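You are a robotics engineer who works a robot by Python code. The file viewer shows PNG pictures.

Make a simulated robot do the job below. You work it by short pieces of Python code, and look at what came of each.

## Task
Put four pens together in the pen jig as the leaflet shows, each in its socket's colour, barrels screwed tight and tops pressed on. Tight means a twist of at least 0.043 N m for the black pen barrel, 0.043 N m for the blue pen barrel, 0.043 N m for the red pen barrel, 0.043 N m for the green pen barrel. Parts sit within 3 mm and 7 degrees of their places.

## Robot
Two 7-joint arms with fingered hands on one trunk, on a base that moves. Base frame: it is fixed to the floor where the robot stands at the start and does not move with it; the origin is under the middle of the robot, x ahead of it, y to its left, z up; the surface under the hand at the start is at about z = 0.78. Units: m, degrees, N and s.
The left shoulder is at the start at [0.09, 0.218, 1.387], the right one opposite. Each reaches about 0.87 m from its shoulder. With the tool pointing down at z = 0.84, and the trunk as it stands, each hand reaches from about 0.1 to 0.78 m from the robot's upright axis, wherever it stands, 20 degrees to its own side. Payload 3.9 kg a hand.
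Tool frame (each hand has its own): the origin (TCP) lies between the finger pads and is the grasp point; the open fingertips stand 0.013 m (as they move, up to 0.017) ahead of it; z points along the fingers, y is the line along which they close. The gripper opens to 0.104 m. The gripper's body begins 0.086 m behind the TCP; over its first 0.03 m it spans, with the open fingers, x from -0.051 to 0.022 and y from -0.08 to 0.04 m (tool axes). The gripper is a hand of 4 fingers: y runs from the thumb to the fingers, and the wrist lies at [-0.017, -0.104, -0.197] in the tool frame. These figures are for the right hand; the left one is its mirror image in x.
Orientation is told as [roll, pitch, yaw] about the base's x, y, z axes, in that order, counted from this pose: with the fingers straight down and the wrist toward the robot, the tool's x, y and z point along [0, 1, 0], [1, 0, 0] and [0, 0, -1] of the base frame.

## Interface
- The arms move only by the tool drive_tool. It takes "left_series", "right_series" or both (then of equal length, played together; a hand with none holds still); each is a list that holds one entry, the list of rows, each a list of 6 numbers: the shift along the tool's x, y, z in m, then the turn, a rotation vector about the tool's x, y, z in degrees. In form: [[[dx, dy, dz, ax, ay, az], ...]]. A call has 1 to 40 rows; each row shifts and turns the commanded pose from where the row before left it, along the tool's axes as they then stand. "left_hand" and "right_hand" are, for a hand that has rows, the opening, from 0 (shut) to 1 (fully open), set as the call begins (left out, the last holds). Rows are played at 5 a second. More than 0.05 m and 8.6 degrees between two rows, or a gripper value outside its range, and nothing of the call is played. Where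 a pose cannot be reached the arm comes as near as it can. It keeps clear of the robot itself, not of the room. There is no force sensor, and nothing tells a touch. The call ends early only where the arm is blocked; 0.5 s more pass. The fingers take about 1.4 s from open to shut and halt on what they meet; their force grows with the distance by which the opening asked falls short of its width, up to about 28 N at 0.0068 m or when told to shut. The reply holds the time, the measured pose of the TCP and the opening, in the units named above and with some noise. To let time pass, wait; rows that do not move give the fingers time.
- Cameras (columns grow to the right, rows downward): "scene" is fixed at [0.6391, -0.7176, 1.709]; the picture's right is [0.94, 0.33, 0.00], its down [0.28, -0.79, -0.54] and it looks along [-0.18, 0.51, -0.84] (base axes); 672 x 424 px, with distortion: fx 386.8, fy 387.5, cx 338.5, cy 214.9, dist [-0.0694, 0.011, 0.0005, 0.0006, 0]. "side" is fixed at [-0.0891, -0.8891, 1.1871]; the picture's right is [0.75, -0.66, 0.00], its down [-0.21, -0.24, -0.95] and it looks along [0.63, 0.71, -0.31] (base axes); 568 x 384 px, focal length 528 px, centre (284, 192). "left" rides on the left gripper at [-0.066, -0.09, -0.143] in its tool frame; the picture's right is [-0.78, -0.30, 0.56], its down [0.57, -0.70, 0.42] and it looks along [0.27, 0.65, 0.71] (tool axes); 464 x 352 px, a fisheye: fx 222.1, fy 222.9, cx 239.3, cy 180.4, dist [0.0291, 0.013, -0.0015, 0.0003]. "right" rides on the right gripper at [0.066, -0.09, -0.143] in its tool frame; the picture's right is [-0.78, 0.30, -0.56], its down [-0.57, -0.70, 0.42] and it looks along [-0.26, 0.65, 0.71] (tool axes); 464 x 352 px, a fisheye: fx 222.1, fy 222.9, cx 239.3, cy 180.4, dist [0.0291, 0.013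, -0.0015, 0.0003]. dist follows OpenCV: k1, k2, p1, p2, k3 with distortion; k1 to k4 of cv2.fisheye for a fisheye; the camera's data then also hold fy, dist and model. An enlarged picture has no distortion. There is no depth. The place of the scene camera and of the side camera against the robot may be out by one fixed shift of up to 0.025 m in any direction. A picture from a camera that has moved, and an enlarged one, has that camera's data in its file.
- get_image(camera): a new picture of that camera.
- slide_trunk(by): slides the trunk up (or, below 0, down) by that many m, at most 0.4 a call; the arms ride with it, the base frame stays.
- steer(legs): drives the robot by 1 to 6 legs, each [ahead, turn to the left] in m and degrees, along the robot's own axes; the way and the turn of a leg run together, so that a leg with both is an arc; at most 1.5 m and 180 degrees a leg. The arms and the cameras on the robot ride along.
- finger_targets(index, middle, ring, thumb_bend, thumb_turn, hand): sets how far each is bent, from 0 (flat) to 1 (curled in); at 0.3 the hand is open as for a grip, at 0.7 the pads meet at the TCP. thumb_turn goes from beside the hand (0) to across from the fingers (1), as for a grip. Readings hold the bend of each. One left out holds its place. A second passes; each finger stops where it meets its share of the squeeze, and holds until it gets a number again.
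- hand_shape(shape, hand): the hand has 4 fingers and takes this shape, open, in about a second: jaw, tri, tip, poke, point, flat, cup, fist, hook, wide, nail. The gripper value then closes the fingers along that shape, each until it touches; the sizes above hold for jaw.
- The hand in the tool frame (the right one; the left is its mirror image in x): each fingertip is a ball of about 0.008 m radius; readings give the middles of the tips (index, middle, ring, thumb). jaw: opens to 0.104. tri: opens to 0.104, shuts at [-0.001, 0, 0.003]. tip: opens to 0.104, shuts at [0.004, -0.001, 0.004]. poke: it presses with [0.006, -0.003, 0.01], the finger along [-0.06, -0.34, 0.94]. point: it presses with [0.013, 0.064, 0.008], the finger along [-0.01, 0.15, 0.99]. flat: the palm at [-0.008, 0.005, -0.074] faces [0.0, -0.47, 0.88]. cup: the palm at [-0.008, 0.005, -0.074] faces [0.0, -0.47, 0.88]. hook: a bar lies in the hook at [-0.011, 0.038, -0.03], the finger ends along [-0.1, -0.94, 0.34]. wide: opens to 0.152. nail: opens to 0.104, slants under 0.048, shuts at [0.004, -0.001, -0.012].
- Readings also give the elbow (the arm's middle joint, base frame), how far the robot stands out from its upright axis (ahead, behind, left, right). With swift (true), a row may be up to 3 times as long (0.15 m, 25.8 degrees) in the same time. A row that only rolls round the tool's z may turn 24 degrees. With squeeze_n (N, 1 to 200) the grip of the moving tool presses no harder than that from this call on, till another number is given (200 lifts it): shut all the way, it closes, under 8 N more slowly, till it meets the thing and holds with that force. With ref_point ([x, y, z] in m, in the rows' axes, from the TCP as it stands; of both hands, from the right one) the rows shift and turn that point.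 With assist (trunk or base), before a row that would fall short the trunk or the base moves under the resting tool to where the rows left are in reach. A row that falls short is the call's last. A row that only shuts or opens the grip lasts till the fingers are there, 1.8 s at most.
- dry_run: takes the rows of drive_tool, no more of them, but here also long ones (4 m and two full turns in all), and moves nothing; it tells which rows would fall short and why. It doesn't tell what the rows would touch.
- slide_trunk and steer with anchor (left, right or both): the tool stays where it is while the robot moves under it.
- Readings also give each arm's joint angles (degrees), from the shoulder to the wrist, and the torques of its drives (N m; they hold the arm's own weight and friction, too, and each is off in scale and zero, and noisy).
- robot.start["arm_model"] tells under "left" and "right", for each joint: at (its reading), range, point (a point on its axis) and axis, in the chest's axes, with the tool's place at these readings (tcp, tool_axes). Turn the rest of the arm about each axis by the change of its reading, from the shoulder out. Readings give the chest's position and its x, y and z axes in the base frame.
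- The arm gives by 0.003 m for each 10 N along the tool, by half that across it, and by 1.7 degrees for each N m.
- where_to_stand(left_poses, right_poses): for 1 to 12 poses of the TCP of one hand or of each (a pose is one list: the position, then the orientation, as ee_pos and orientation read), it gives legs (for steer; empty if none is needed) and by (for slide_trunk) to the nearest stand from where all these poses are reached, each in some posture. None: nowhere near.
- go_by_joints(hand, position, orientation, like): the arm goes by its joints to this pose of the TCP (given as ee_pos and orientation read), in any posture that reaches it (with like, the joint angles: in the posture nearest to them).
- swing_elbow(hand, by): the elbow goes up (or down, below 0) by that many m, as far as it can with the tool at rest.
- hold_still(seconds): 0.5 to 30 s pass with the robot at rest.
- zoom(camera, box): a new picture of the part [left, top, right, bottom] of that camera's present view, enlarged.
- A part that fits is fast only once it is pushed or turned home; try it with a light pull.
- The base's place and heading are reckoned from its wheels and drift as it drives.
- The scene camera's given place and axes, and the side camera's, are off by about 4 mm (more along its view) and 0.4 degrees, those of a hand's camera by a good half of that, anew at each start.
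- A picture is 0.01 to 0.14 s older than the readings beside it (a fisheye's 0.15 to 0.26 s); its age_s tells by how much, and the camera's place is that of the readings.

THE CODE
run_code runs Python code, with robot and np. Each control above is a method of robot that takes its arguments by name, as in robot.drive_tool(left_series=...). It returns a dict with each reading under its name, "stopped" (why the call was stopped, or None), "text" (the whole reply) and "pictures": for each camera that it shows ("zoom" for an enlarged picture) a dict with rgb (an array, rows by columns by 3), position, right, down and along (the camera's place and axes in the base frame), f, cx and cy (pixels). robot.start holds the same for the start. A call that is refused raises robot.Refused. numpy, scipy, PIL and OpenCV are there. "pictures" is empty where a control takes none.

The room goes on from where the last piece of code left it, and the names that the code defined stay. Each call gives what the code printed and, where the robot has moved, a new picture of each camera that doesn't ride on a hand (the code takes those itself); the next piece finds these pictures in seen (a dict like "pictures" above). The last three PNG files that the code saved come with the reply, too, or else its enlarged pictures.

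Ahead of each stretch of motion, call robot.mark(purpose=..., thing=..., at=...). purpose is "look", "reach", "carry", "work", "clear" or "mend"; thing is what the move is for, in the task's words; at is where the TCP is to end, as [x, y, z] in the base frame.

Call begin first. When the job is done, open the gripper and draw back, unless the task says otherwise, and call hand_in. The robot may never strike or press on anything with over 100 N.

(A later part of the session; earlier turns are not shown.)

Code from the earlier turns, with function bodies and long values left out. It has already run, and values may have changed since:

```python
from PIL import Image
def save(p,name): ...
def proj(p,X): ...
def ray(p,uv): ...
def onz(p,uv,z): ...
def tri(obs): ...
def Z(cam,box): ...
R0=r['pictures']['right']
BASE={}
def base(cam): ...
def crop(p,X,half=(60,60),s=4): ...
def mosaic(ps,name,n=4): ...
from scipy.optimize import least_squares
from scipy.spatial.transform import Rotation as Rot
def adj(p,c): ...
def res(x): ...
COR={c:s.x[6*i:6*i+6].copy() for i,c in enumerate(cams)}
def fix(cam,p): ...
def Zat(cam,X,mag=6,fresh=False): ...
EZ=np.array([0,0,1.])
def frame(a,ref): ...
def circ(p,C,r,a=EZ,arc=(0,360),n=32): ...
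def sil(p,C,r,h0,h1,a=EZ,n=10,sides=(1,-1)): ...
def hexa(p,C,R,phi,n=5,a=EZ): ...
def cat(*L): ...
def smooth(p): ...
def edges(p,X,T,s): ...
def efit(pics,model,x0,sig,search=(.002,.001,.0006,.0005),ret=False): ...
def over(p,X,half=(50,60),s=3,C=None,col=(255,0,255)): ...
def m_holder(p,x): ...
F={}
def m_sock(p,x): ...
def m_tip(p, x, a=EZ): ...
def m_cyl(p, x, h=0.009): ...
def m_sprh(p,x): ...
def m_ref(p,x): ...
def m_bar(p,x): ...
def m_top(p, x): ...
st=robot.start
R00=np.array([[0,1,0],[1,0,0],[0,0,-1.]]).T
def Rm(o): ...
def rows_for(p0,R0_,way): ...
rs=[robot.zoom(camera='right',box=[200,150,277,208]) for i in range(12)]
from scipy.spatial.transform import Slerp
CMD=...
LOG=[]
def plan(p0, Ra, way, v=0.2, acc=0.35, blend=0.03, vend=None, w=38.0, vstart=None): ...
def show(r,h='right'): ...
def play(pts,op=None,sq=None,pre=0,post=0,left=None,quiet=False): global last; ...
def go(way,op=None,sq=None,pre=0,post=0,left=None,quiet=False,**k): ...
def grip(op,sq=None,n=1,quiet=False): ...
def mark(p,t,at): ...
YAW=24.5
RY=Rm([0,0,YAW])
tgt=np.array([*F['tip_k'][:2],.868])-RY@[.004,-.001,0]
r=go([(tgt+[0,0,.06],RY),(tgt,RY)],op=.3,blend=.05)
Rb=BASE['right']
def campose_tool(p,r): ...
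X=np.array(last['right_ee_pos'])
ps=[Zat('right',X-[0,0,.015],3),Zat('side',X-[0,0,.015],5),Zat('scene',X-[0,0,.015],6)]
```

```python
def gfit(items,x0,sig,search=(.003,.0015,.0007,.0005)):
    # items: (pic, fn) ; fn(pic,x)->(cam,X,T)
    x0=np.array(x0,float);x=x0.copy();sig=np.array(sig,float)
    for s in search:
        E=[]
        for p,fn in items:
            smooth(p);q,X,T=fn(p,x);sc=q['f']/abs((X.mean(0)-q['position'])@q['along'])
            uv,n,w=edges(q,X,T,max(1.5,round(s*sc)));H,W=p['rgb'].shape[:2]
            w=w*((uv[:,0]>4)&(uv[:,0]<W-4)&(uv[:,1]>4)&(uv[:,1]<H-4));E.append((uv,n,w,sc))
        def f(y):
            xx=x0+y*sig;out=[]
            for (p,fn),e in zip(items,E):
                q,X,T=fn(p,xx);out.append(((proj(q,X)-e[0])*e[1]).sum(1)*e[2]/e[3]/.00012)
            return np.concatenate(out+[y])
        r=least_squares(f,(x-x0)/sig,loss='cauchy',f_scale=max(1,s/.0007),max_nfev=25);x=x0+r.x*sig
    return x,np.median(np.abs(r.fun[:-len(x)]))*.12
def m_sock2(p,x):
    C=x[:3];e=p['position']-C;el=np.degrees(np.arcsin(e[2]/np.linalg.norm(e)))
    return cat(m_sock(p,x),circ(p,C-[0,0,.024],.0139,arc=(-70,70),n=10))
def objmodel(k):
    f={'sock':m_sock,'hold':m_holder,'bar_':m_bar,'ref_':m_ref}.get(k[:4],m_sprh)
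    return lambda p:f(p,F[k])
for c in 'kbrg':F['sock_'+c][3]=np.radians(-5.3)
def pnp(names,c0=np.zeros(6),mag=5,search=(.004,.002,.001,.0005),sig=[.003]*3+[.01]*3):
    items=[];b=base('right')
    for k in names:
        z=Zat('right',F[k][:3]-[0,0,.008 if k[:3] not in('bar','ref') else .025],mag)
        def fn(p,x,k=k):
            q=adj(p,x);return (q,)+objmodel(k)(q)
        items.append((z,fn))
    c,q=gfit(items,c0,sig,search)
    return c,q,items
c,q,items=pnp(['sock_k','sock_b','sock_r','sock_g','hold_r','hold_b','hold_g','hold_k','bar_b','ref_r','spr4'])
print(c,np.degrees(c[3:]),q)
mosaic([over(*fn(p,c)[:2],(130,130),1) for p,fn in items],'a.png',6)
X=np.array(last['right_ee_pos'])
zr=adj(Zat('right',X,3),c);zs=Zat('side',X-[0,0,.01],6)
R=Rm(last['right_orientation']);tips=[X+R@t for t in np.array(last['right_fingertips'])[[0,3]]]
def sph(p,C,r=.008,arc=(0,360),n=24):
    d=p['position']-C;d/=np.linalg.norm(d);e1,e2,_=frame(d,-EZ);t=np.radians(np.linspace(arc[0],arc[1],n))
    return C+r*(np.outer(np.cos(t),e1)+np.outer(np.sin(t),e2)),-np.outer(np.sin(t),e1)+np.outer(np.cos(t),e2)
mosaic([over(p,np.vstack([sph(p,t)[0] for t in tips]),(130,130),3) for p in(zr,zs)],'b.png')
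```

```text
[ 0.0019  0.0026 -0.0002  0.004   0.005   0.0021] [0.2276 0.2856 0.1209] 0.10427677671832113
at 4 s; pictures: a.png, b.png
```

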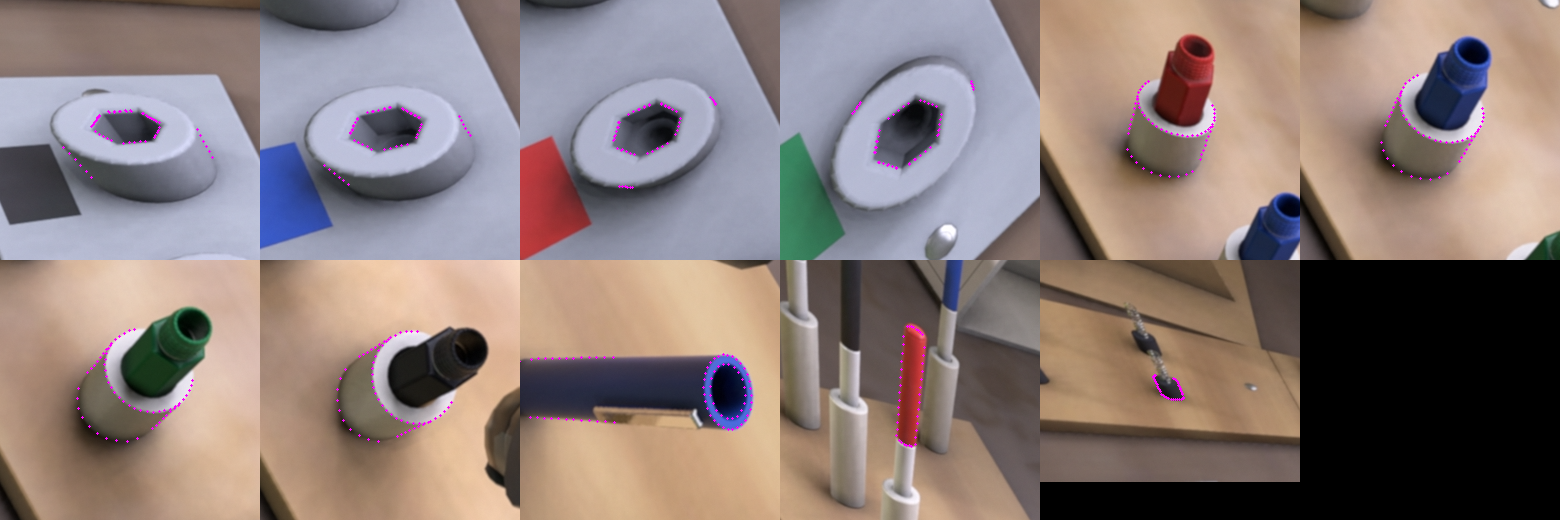

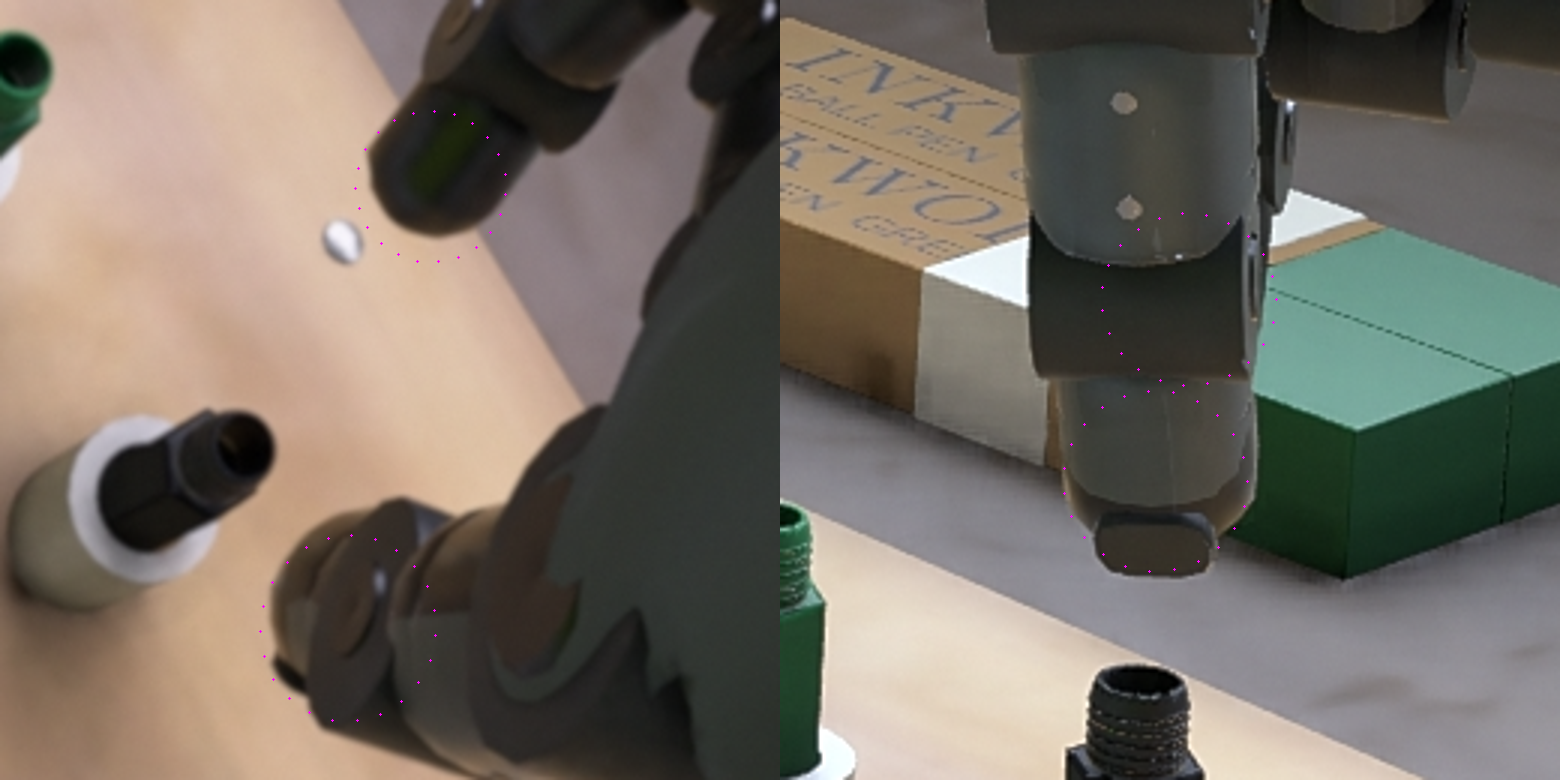

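```python
cpn=c.copy()
zc=Zat('scene',X,6);zr6=adj(Zat('right',X-[0,0,.004],4),c)
a=over(zc,np.vstack([sph(zc,t)[0] for t in tips]),(100,100),4)
b=over(zr6,np.vstack([sph(zr6,t)[0] for t in tips]),(200,200),2)
base('left');zl=adj(Zat('left',X,6),COR['left'])
d=over(zl,np.vstack([sph(zl,t)[0] for t in tips]),(130,130),3)
mosaic([a,b,d],'a.png',2)
```

```text
at 4 s; pictures: a.png
```

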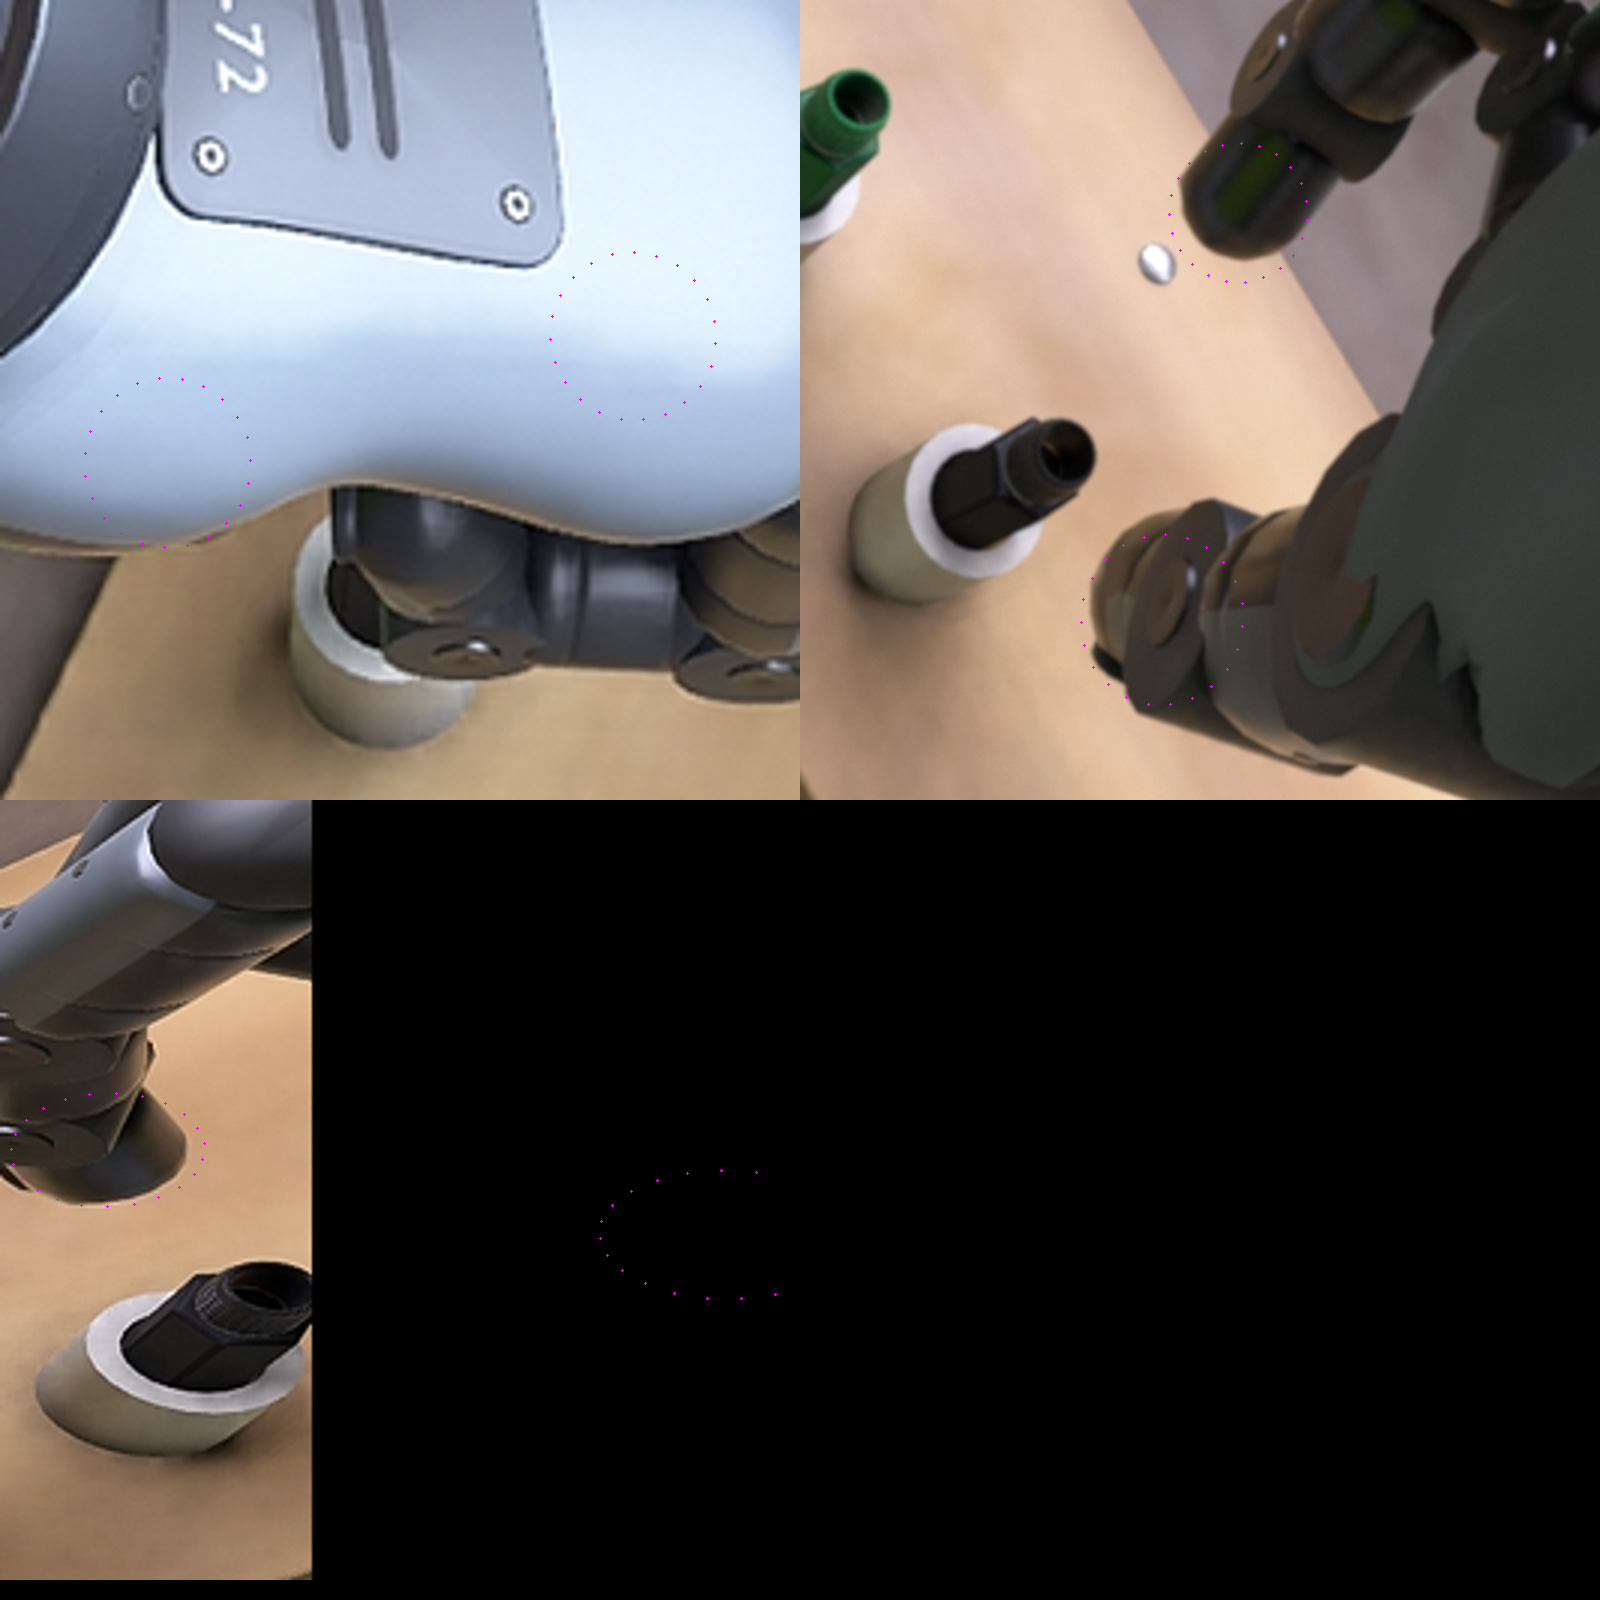

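```python
CAL=[dict(r={k:v for k,v in last.items() if k!='pictures'},cmd=[CMD['right'][0].copy(),CMD['right'][1].copy()],raw=Rb,true=adj(Rb,cpn))]
YAW=8.5;RY=Rm([0,0,YAW]);PIN=np.array([.004,-.001,.004])
OFF=np.array([.002,-.001,0.])
G=np.array([*F['tip_k'][:2],.8235]);tgt=G-RY@PIN-OFF
r=go([(tgt+[0,0,.018],RY),(tgt,RY)],v=.06,blend=.01)
def look(names,c0=None):
    global cpn,Rb
    c,q,items=pnp(names,cpn if c0 is None else c0);cpn=c;Rb=BASE['right']
    CAL.append(dict(r={k:v for k,v in last.items() if k!='pictures'},cmd=[CMD['right'][0].copy(),CMD['right'][1].copy()],raw=Rb,true=adj(Rb,c)))
    print('pnp',c,'q',round(q,3));return items
items=look(['sock_k','sock_b','sock_r','sock_g','hold_r','hold_b','hold_g','hold_k','bar_b','ref_r'])
for k in CAL:
    a,b=campose_tool(k['true'],k['r']);print('true in reading',a,np.degrees(Rot.from_matrix(b@campose_tool(R0,st)[1].T).as_rotvec()))
    a,b=campose_tool(k['raw'],k['r']);print('raw in reading',a,np.degrees(Rot.from_matrix(b@campose_tool(R0,st)[1].T).as_rotvec()))
    print('true in cmd',k['cmd'][1].T@(k['true']['position']-k['cmd'][0]))
X=np.array(last['right_ee_pos']);R=Rm(last['right_orientation']);tips=[X+R@t for t in np.array(last['right_fingertips'])[[0,3]]]
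zr=adj(Zat('right',X-[0,0,.004],4),cpn);zs=Zat('side',X,6)
mosaic([over(zr,np.vstack([sph(zr,t)[0] for t in tips]),(200,200),2),over(zs,np.vstack([sph(zs,t)[0] for t in tips]),(100,100),4)],'b.png')
```

```text
t 5.0 stop None pos [0.5586, -0.3947, 0.8268] cmd [ 0.5574 -0.3944  0.8275] ori [-0.3, 0.1, 8.3] w 0.0281 tips [[0.0088, 0.022, 0.0037], [-0.0111, -0.0026, -0.0462], [-0.03, -0.0075, -0.0529], [0.0001, -0.0243, 0.0041]]
pnp [ 0.0032  0.0011 -0.0013  0.0076  0.0017  0.0015] q 0.063
true in reading [ 0.0672 -0.0888 -0.1419] [ 0.0539  0.3123 -0.1076]
raw in reading [ 0.0656 -0.0916 -0.1422] [-0.1106 -0.013   0.0152]
true in cmd [ 0.0655 -0.0891 -0.1417]
true in reading [ 0.0654 -0.0882 -0.1418] [ 0.115   0.5223 -0.1644]
raw in reading [ 0.0648 -0.0915 -0.1431] [ 0.0836  0.0752 -0.0764]
true in cmd [ 0.066  -0.0865 -0.1409]
at 5 s; pictures: scene, side, b.png
```

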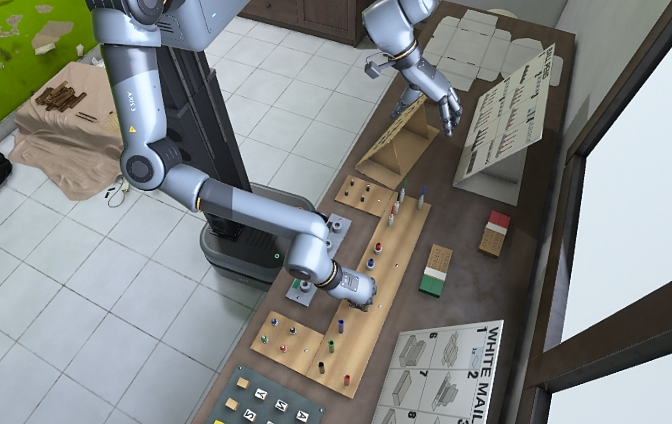

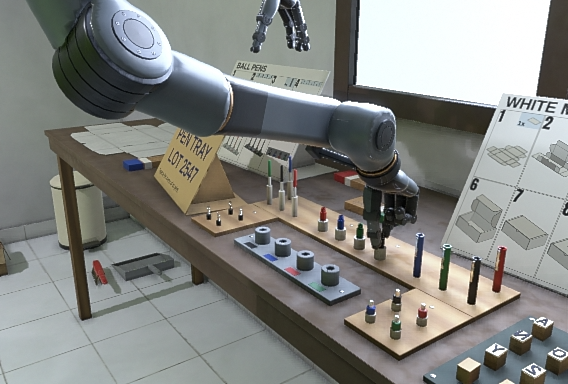

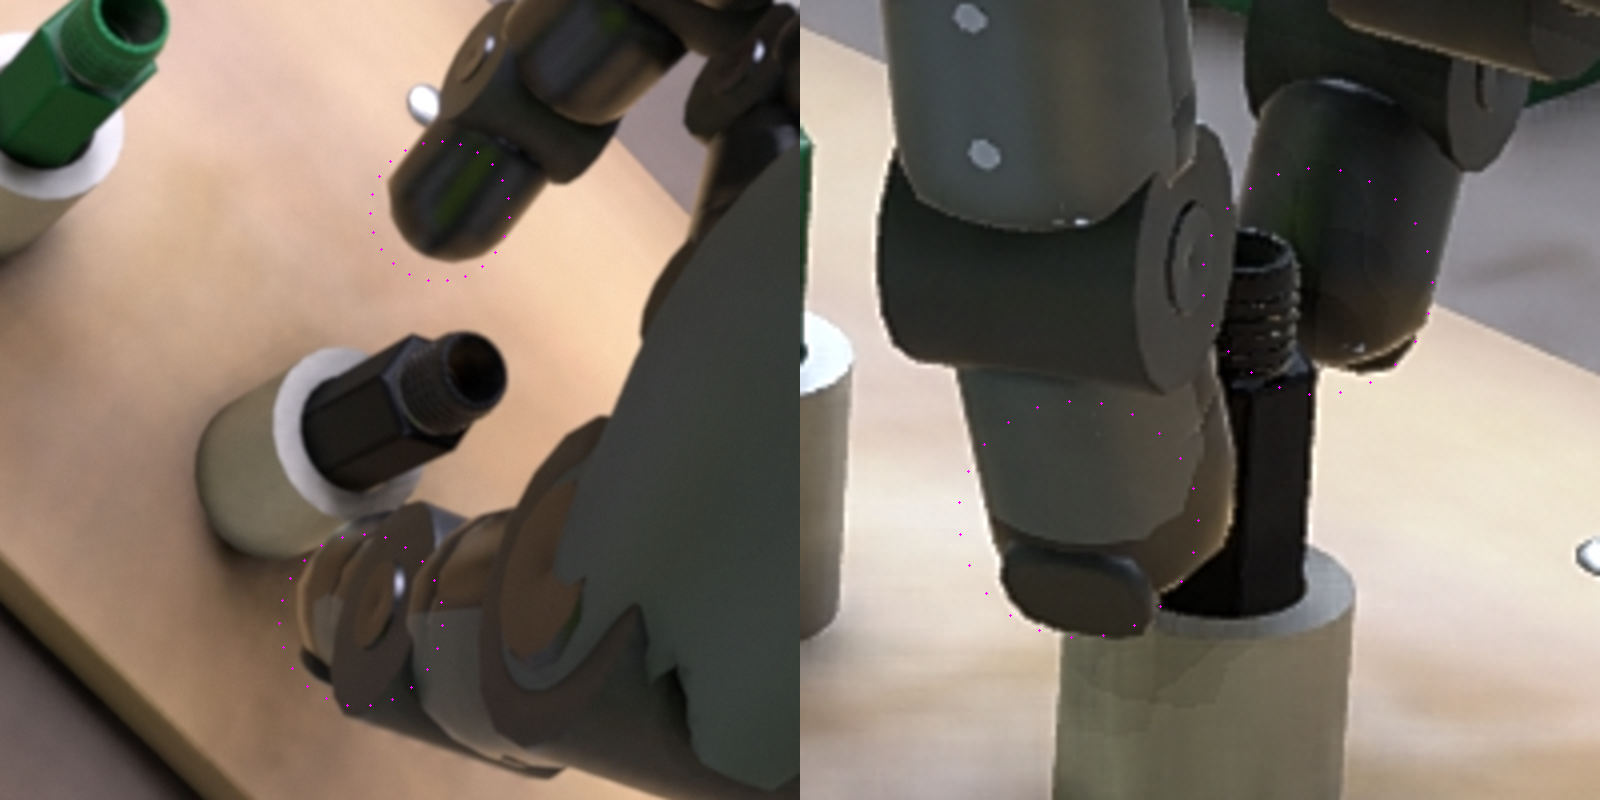

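```python
qr=crop(zr,np.vstack([sph(zr,t)[0] for t in tips]).mean(0),(200,200),2);qs=crop(zs,np.vstack([sph(zs,t)[0] for t in tips]).mean(0),(100,100),4)
I,e1=tri([(qr,(451,198)),(qs,(1328-800,266))]);T_,e2=tri([(qr,(383,598)),(qs,(1117-800,490))])
print(I,e1,I-tips[0]);print(T_,e2,T_-tips[1]);print((I+T_)/2,G,(I+T_)/2-G)
print(R.T@(I-T_),np.array(last['right_fingertips'])[0]-np.array(last['right_fingertips'])[3])
```

```text
[ 0.5806 -0.3828  0.8239] [0.00021617688495014504, 0.00021617688495016198] [0.0015 0.0001 0.0009]
[ 0.5373 -0.3988  0.8242] [0.000345395622709838, 0.00034539562270993274] [ 0.0028 -0.0006  0.0014]
[ 0.559  -0.3908  0.824 ] [ 0.5578 -0.3916  0.8235] [0.0012 0.0009 0.0005]
[0.0096 0.0451 0.0001] [ 0.0087  0.0463 -0.0004]
at 5 s; pictures: none, as the robot has not moved
```

```python
def cm(p):return np.c_[p['right'],p['down'],p['along']]
MR=Rot.from_matrix([Rm(k['r']['right_orientation']).T@cm(k['true']) for k in CAL]).mean().as_matrix()
k=CAL[-1];Rt=cm(k['true'])@MR.T
mid_tool=np.array(last['right_fingertips'])[[0,3]].mean(0)
pt=(I+T_)/2-Rt@mid_tool
MP=Rt.T@(k['true']['position']-pt);print(MP)
def truepose(k=None):
    k=k or CAL[-1];R=cm(k['true'])@MR.T;return k['true']['position']-R@MP,R
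def eul(R):return Rot.from_matrix(R@R00.T).as_euler('xyz',degrees=True)
for k in CAL:
    p,R=truepose(k);print('true-cmd',p-k['cmd'][0],'true-read',p-k['r']['right_ee_pos'],eul(R))
p,R=truepose();d=G-(p+R@PIN);print(d)
r=go([(CMD['right'][0]+d,RY)],op=.2)
r=grip(0,10)
items=look(['sock_k','sock_b','sock_r','sock_g','hold_r','hold_b','hold_g','bar_b','ref_r'])
def status():
    p,R=truepose();k=CAL[-1];t=np.array(k['r']['right_fingertips'])
    print('true',p,'true-cmd',p-k['cmd'][0],'true-read',p-k['r']['right_ee_pos'],'eul',eul(R),'pinch',p+R@t[[0,3]].mean(0));return p,R
p,R=status()
def views(X,mag=4):
    return [adj(Zat('right',X,mag),cpn),Zat('side',X,6)]
V=views(G-[0,0,.005])
mosaic([over(V[0],m_tip(V[0],F['tip_k'])[0],(200,200),2),over(V[1],m_tip(V[1],F['tip_k'])[0],(100,100),4)],'b.png')
```

```text
[ 0.0663 -0.0903 -0.1405]
true-cmd [ 0.0012 -0.0011  0.0011] true-read [0.0012 0.0012 0.0016] [-0.3051  0.2693 24.5717]
true-cmd [ 0.0034 -0.0005  0.0005] true-read [ 0.0021 -0.0003  0.0012] [-0.195   0.1307  8.3283]
[-0.0014 -0.0005 -0.0005]
t 5.6 stop None pos [0.5564, -0.3954, 0.826] cmd [ 0.556  -0.3949  0.827 ] ori [-0.3, 0.1, 8.3] w 0.0216 tips [[0.0083, 0.0143, 0.0028], [-0.0107, -0.0041, -0.0456], [-0.03, -0.0071, -0.0552], [0.0003, -0.0149, 0.0018]]
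t 7.0 stop None pos [0.5565, -0.3955, 0.8261] cmd [ 0.556  -0.3949  0.827 ] ori [-0.3, 0.1, 8.3] w 0.014 tips [[0.0078, 0.0116, 0.0036], [-0.0111, -0.003, -0.0524], [-0.0293, -0.0071, -0.0593], [-0.0009, -0.0116, 0.0019]]
pnp [ 0.0013  0.0021 -0.0025  0.0065  0.0043  0.0015] q 0.056
true [ 0.5586 -0.3952  0.8263] true-cmd [ 0.0026 -0.0003 -0.0007] true-read [0.0021 0.0003 0.0002] eul [-0.2677  0.1645  8.3547] pinch [ 0.5581 -0.3918  0.8235]
at 7 s; pictures: scene, side, b.png
```

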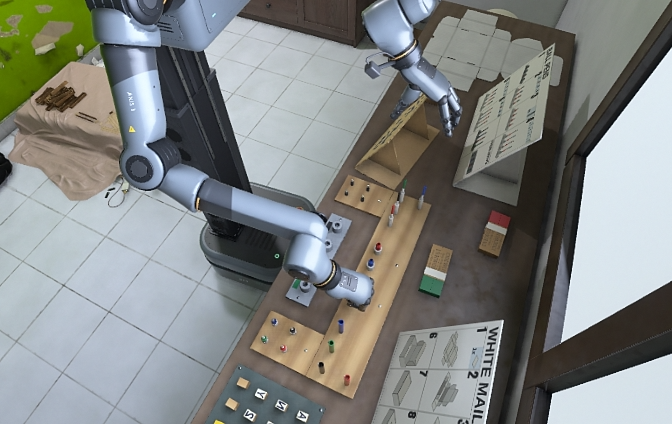

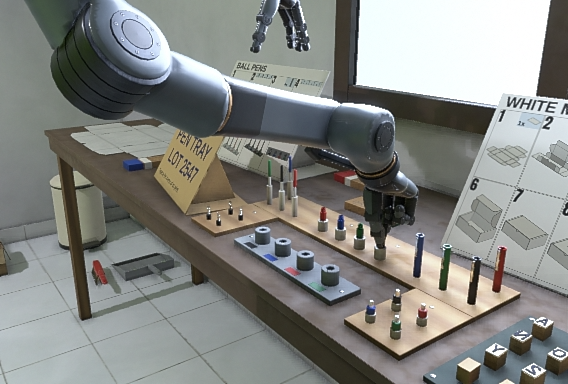

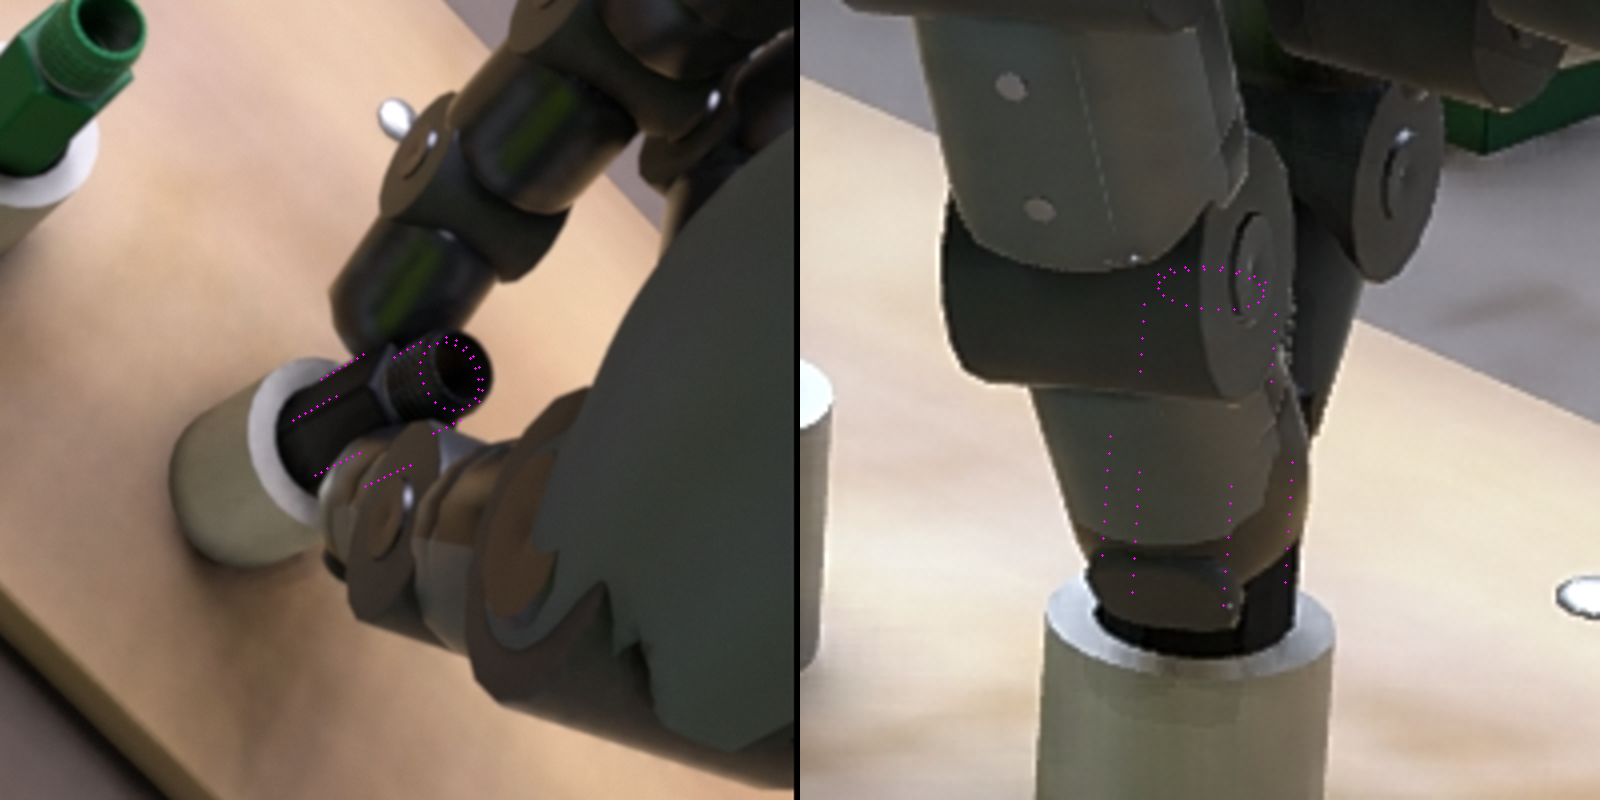

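```python
SOCK={c:F['sock_'+c][:3].copy() for c in 'kbrg'}
p0=CMD['right'][0].copy()
tgt=p0+np.r_[SOCK['k'][:2]-F['tip_k'][:2],.030]
mark('carry','black pen tip',tgt-[0,0,.028])
r=go([(p0+[0,0,.025],RY,.05),(p0+[0,0,.055],RY,.1),(tgt+[0,0,.025],RY),(tgt,RY,.08)],blend=.02)
items=look(['sock_k','sock_b','sock_r','hold_r','hold_b','ref_r','ref_g','spr4','spr2']);p,R=status()
Xp=p+R@[.0035,0,.0027]
V=views(Xp-[0,0,.018])
top=Xp+[0,0,.0107]
mosaic([over(V[0],m_tip(V[0],[*top,*F['tip_k'][3:]])[0],(200,200),2,C=Xp-[0,0,.018]),over(V[1],m_tip(V[1],[*top,*F['tip_k'][3:]])[0],(100,100),4,C=Xp-[0,0,.018])],'b.png')
```

```text
t 10.0 stop None pos [0.4471, -0.2155, 0.8562] cmd [ 0.448  -0.2162  0.857 ] ori [-0.3, 0.1, 8.3] w 0.0142 tips [[0.0078, 0.0116, 0.0036], [-0.0109, -0.0019, -0.0579], [-0.03, -0.0044, -0.0637], [0.0013, -0.0113, 0.0019]]
pnp [ 0.0009  0.0008 -0.0012  0.0046  0.0009  0.0022] q 0.078
true [ 0.4494 -0.2165  0.8579] true-cmd [ 0.0014 -0.0003  0.0008] true-read [ 0.0023 -0.001   0.0017] eul [-0.4611  0.0872  8.4462] pinch [ 0.4489 -0.212   0.8551]
at 10 s; pictures: scene, side, b.png
```

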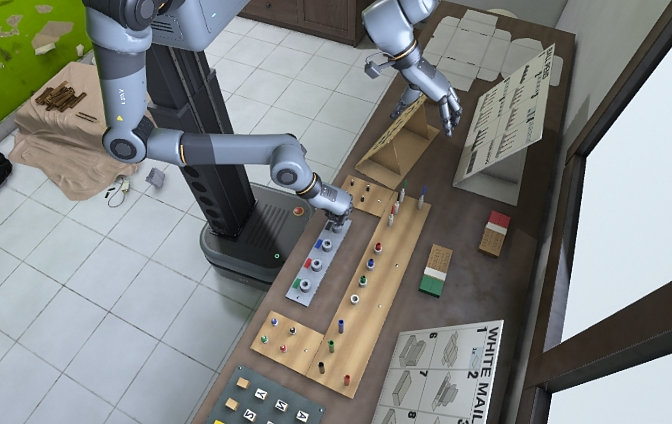

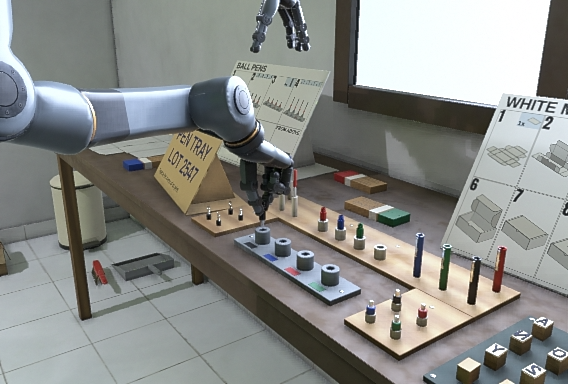

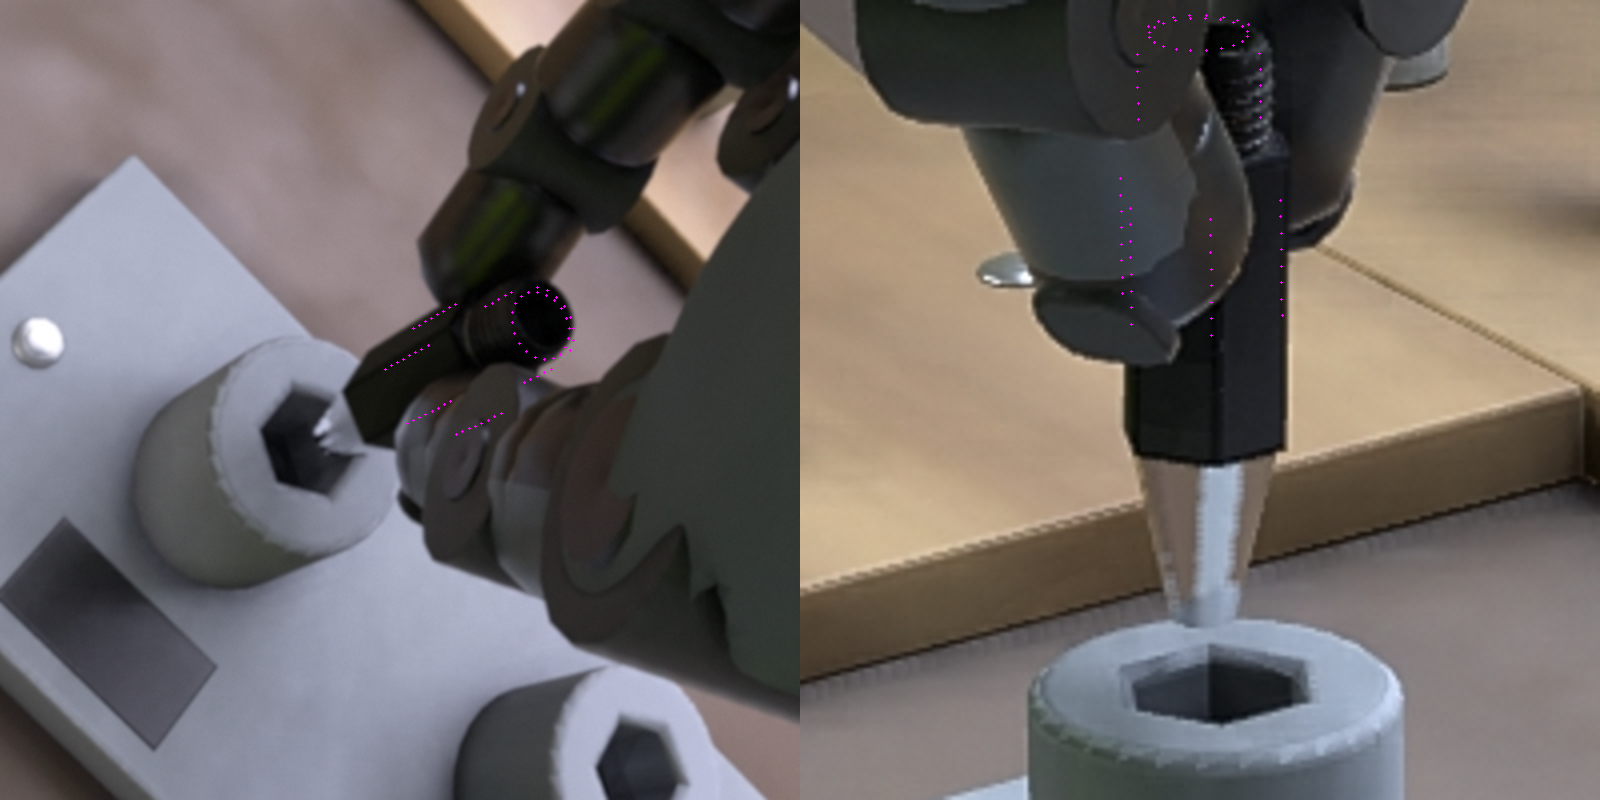

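```python
def occl():
    p,R=truepose();t=np.array(CAL[-1]['r']['right_fingertips']);S=[]
    for s in np.linspace(0,1,10):
        S.append((p+R@(t[3]+s*np.array([0,-.017,-.04])),.0098+.004*s))
        for i in (0,1):S.append((p+R@(t[i]+s*np.array([0,.017,-.04])),.0078+.002*s))
    return S
def visible(q,X,S):
    d=X-q['position'];L=np.linalg.norm(d,axis=1);d=d/L[:,None];m=np.ones(len(X),bool)
    for C,r in S:
        c=C-q['position'];t=d@c;dist=np.sqrt(np.maximum(c@c-t*t,0));m&=~((dist<r)&(t<L))
    return m
def axis(x):a=np.array([x[3],x[4],1.]);return a/np.linalg.norm(a)
def cone(p,C,a,h0,r0,h1,r1,n=8):
    L=[sil(p,C,r,h,h,a,n=1) for h,r in zip(np.linspace(h0,h1,n),np.linspace(r0,r1,n))];return cat(*L)
def h_tip(p,x):
    C=x[:3];a=axis(x);e=p['position']-C;e1,e2,a=frame(a,np.array([1.,0,0]));eh=e-a*(e@a);eh/=np.linalg.norm(eh);lat=np.cross(a,eh)
    D=[np.cos(x[5]+k*np.pi/3)*e1+np.sin(x[5]+k*np.pi/3)*e2 for k in range(6)];s=np.array([d@lat for d in D]);f=np.array([d@eh for d in D])
    L=[(C+.0063*D[k]+np.outer(np.linspace(-.010,-.029,12),a),np.tile(a,(12,1))) for k in (s.argmax(),s.argmin(),f.argmax())]
    return cat(*L,circ(p,C,.0042,a,arc=(90,270),n=12),sil(p,C,.0045,-.0065,-.002,a,n=4),cone(p,C,a,-.034,x[6],-.043,x[7]),circ(p,C-a*x[8],.0024,a,arc=(-60,60),n=5),circ(p,C-a*.032,.005,a,arc=(-50,50),n=5))
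def held(V,model,x0,sig,search=(.002,.001,.0006,.0004),S=None):
    S=occl() if S is None else S;x=np.array(x0,float)
    for it in range(2):
        items=[]
        for p in V:
            m=visible(p,model(p,x)[0],S)
            if m.sum()<3:continue
            def fn(p,x,m=m):
                X,T=model(p,x);return p,X[m],T[m]
            items.append((p,fn))
        x,q=gfit(items,x,sig,search if it==0 else search[-2:])
    return x,q,items
def showfit(items,x,C,name='b.png',half=.025):
    ims=[]
    for p,fn in items:
        sc=p['f']/((C-p['position'])@p['along']);h=int(half*sc);s=max(1,int(round(300/h)))
        ims.append(over(p,fn(p,x)[1],(h,h),s,C=C))
    mosaic(ims,name,len(ims))
x,q,items=held(V,h_tip,[*top,0,0,np.radians(-5),.0047,.0027,.045],[.002]*3+[.05,.05,.1,.0004,.0004,.001])
print(x,q,np.degrees(x[3:6]));a=axis(x)
for h in(0,.032,.045):print(h,x[:3]-a*h-SOCK['k'])
showfit(items,x,x[:3]-[0,0,.025],half=.03)
```

```text
[ 0.4505 -0.2125  0.865   0.0418  0.0089  0.0266  0.0048  0.0028  0.0447] 0.055159334345162826 [2.3925 0.5076 1.5261]
0 [0.0007 0.0004 0.0508]
0.032 [-0.0006  0.0001  0.0188]
0.045 [-0.0012  0.      0.0058]
at 10 s; pictures: b.png
```

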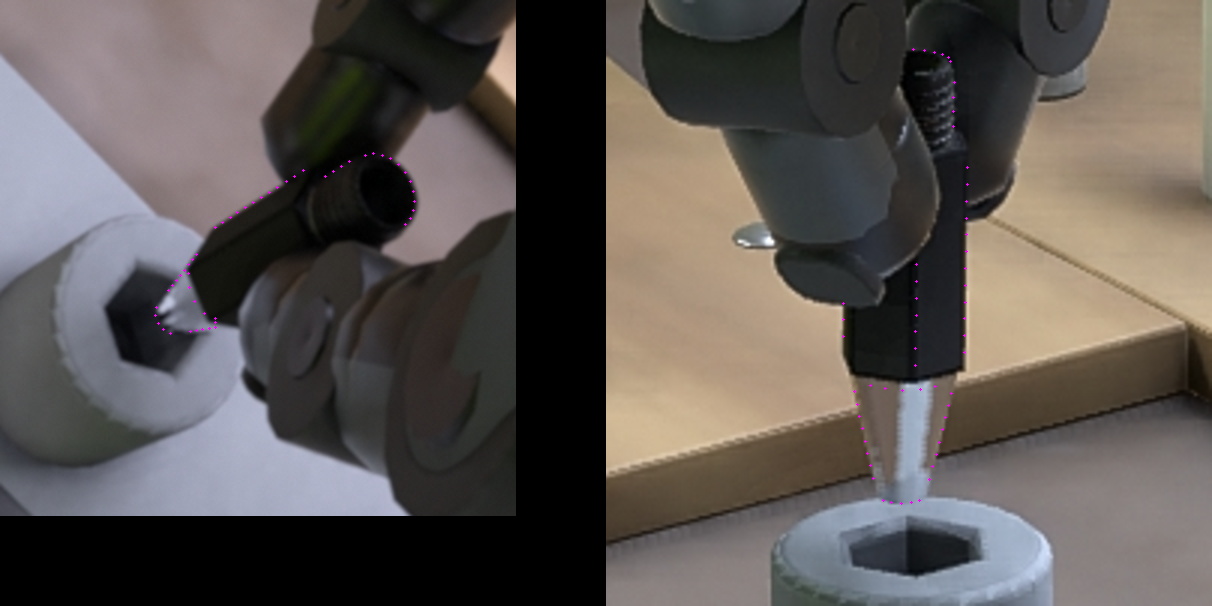

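```python
def aligned(x,dest,dyaw=0,k=1.):
    a=axis(x);ax=np.cross(a,EZ);Rc=(Rot.from_rotvec([0,0,np.radians(dyaw)])*Rot.from_rotvec(ax*k)).as_matrix()
    p,R=truepose();pn=np.array(dest)+Rc@(p-x[:3])
    return CMD['right'][0]+pn-p,Rc@CMD['right'][1]
pc,Rc=aligned(x,[*SOCK['k'][:2],.8355],dyaw=-4)
r=go([(pc+[0,0,.016],Rc,.03),(pc,Rc,.02)],blend=.004)
items=look(['sock_k','sock_b','sock_r','hold_r','hold_b','ref_r','ref_g','spr4','spr2']);p,R=status()
def quick(C,name='b.png',half=.025,pts=None,cams=('right','side')):
    ims=[]
    for cam in cams:
        z=adj(Zat('right',C,4),cpn) if cam=='right' else Zat(cam,C,6)
        sc=z['f']/((C-z['position'])@z['along']);h=int(half*sc);s=max(1,int(round(260/h)))
        ims.append(over(z,pts(z) if pts else np.atleast_2d(C),(h,h),s,C=C))
    mosaic(ims,name,len(ims))
quick(SOCK['k']+[0,0,.01],pts=lambda z:circ(z,np.r_[SOCK['k'][:2],.8355],.0036)[0])
```

```text
t 11.8 stop None pos [0.4479, -0.2162, 0.8274] cmd [ 0.4473 -0.2165  0.8275] ori [0.0, -2.6, 4.4] w 0.0142 tips [[0.0078, 0.0116, 0.0036], [-0.0109, -0.0019, -0.0579], [-0.03, -0.0044, -0.0637], [0.0004, -0.0113, 0.0026]]
pnp [ 0.0011  0.0008 -0.0002  0.0046  0.0061  0.0036] q 0.065
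true [ 0.4499 -0.2171  0.8284] true-cmd [ 0.0026 -0.0005  0.0009] true-read [ 0.002  -0.0009  0.001 ] eul [-0.1298 -2.2655  4.4368] pinch [ 0.4499 -0.213   0.8253]
at 12 s; pictures: scene, side, b.png
```

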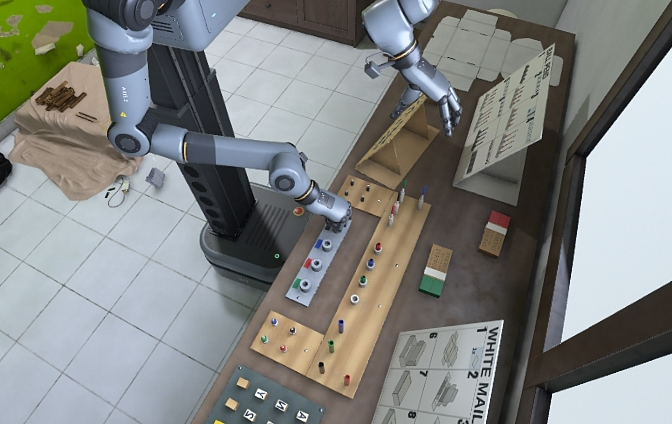

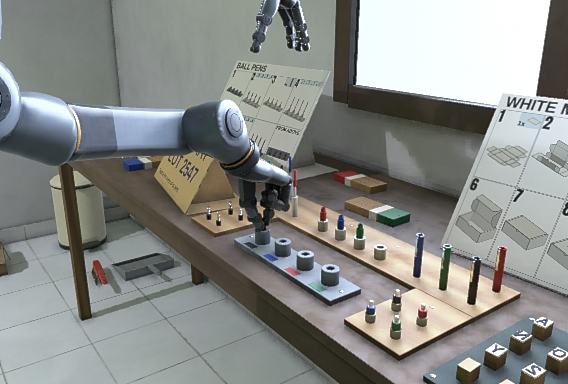

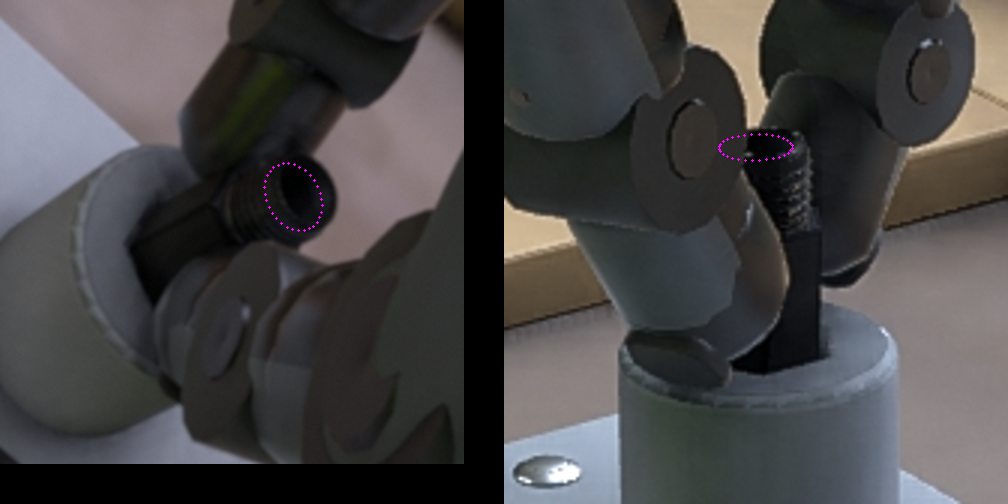

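```python
YAW=4.5;RY=Rm([0,0,YAW]);PIN=np.array([.0038,-.0003,.0028]);OFF=np.array([.0025,-.0005,.0003])
pc,Rc=CMD['right']
r=go([(pc-[0,0,.0015],Rc,.02)])
mark('clear','black pen tip',pc+[0,0,.04])
r=grip(.3)
def reach(G,what,lift=.04,R=None,op=None,over_=.035,left=None,vl=.08,vd=.08):
    R=RY if R is None else R
    tgt=G-R@PIN-OFF;p0,Rc=CMD['right'];mark('reach',what,tgt)
    up=p0+[0,0,lift];ov=tgt+[0,0,over_]
    return go([(p0+[0,0,lift*.45],Rc,vl),(up,Rc,.15),(ov,R),(tgt,R,vd)],blend=.02,op=op,left=left)
G=np.array([*F['tip_b'][:2],.8238])
r=reach(G,'blue pen tip',lift=.045,over_=.04)
items=look(['sock_k','sock_b','sock_r','sock_g','hold_r','hold_b','hold_g','ref_r','spr4']);p,R=status();print('err',p+R@PIN-G)
def seat_tip(c):
    V=[Zat(k,SOCK[c]+[0,0,.012]) for k in('side','scene')]
    x,q=efit(V,m_tip,[*SOCK[c][:2],.8345,np.radians(-4),.0064,.0045,.0035],[.001,.001,.002,.1,.0002,.0002,.0002],search=(.0015,.0008,.0004))
    print('tip',c,x[:3]-[*SOCK[c][:2],0],q);return [over(p,m_tip(p,x)[0],(66,66)) for p in V],x
ims,x=seat_tip('k');mosaic(ims,'a.png')
```

```text
t 12.3 stop None pos [0.4473, -0.2157, 0.8255] cmd [ 0.4473 -0.2165  0.826 ] ori [0.0, -2.6, 4.4] w 0.0139 tips [[0.0078, 0.0116, 0.0036], [-0.0109, -0.0019, -0.0579], [-0.03, -0.0044, -0.0637], [-0.0006, -0.0098, 0.0012]]
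t 13.8 stop None pos [0.4477, -0.2169, 0.8269] cmd [ 0.4473 -0.2165  0.826 ] ori [0.0, -2.6, 4.4] w 0.0293 tips [[0.0088, 0.0223, 0.0043], [-0.0109, -0.0026, -0.0456], [-0.0301, -0.0071, -0.0546], [-0.0007, -0.0242, 0.0034]]
t 16.4 stop None pos [0.5664, -0.2942, 0.8257] cmd [ 0.5655 -0.2953  0.8263] ori [0.0, 0.0, 4.5] w 0.0304 tips [[0.0088, 0.0223, 0.0043], [-0.0109, -0.0026, -0.0456], [-0.0301, -0.0071, -0.0546], [-0.0001, -0.024, 0.0024]]
pnp [ 0.0019  0.0017  0.     -0.0029  0.0141  0.0032] q 0.038
true [ 0.5676 -0.2953  0.8267] true-cmd [0.0021 0.     0.0004] true-read [ 0.0012 -0.0011  0.001 ] eul [-0.5364  0.6781  4.5209] pinch [ 0.5664 -0.2911  0.8233]
err [-0.0004  0.0005  0.0001]
tip k [-0.     -0.0004  0.8356] 0.06708268611390274
at 16 s; pictures: scene, side, a.png
```

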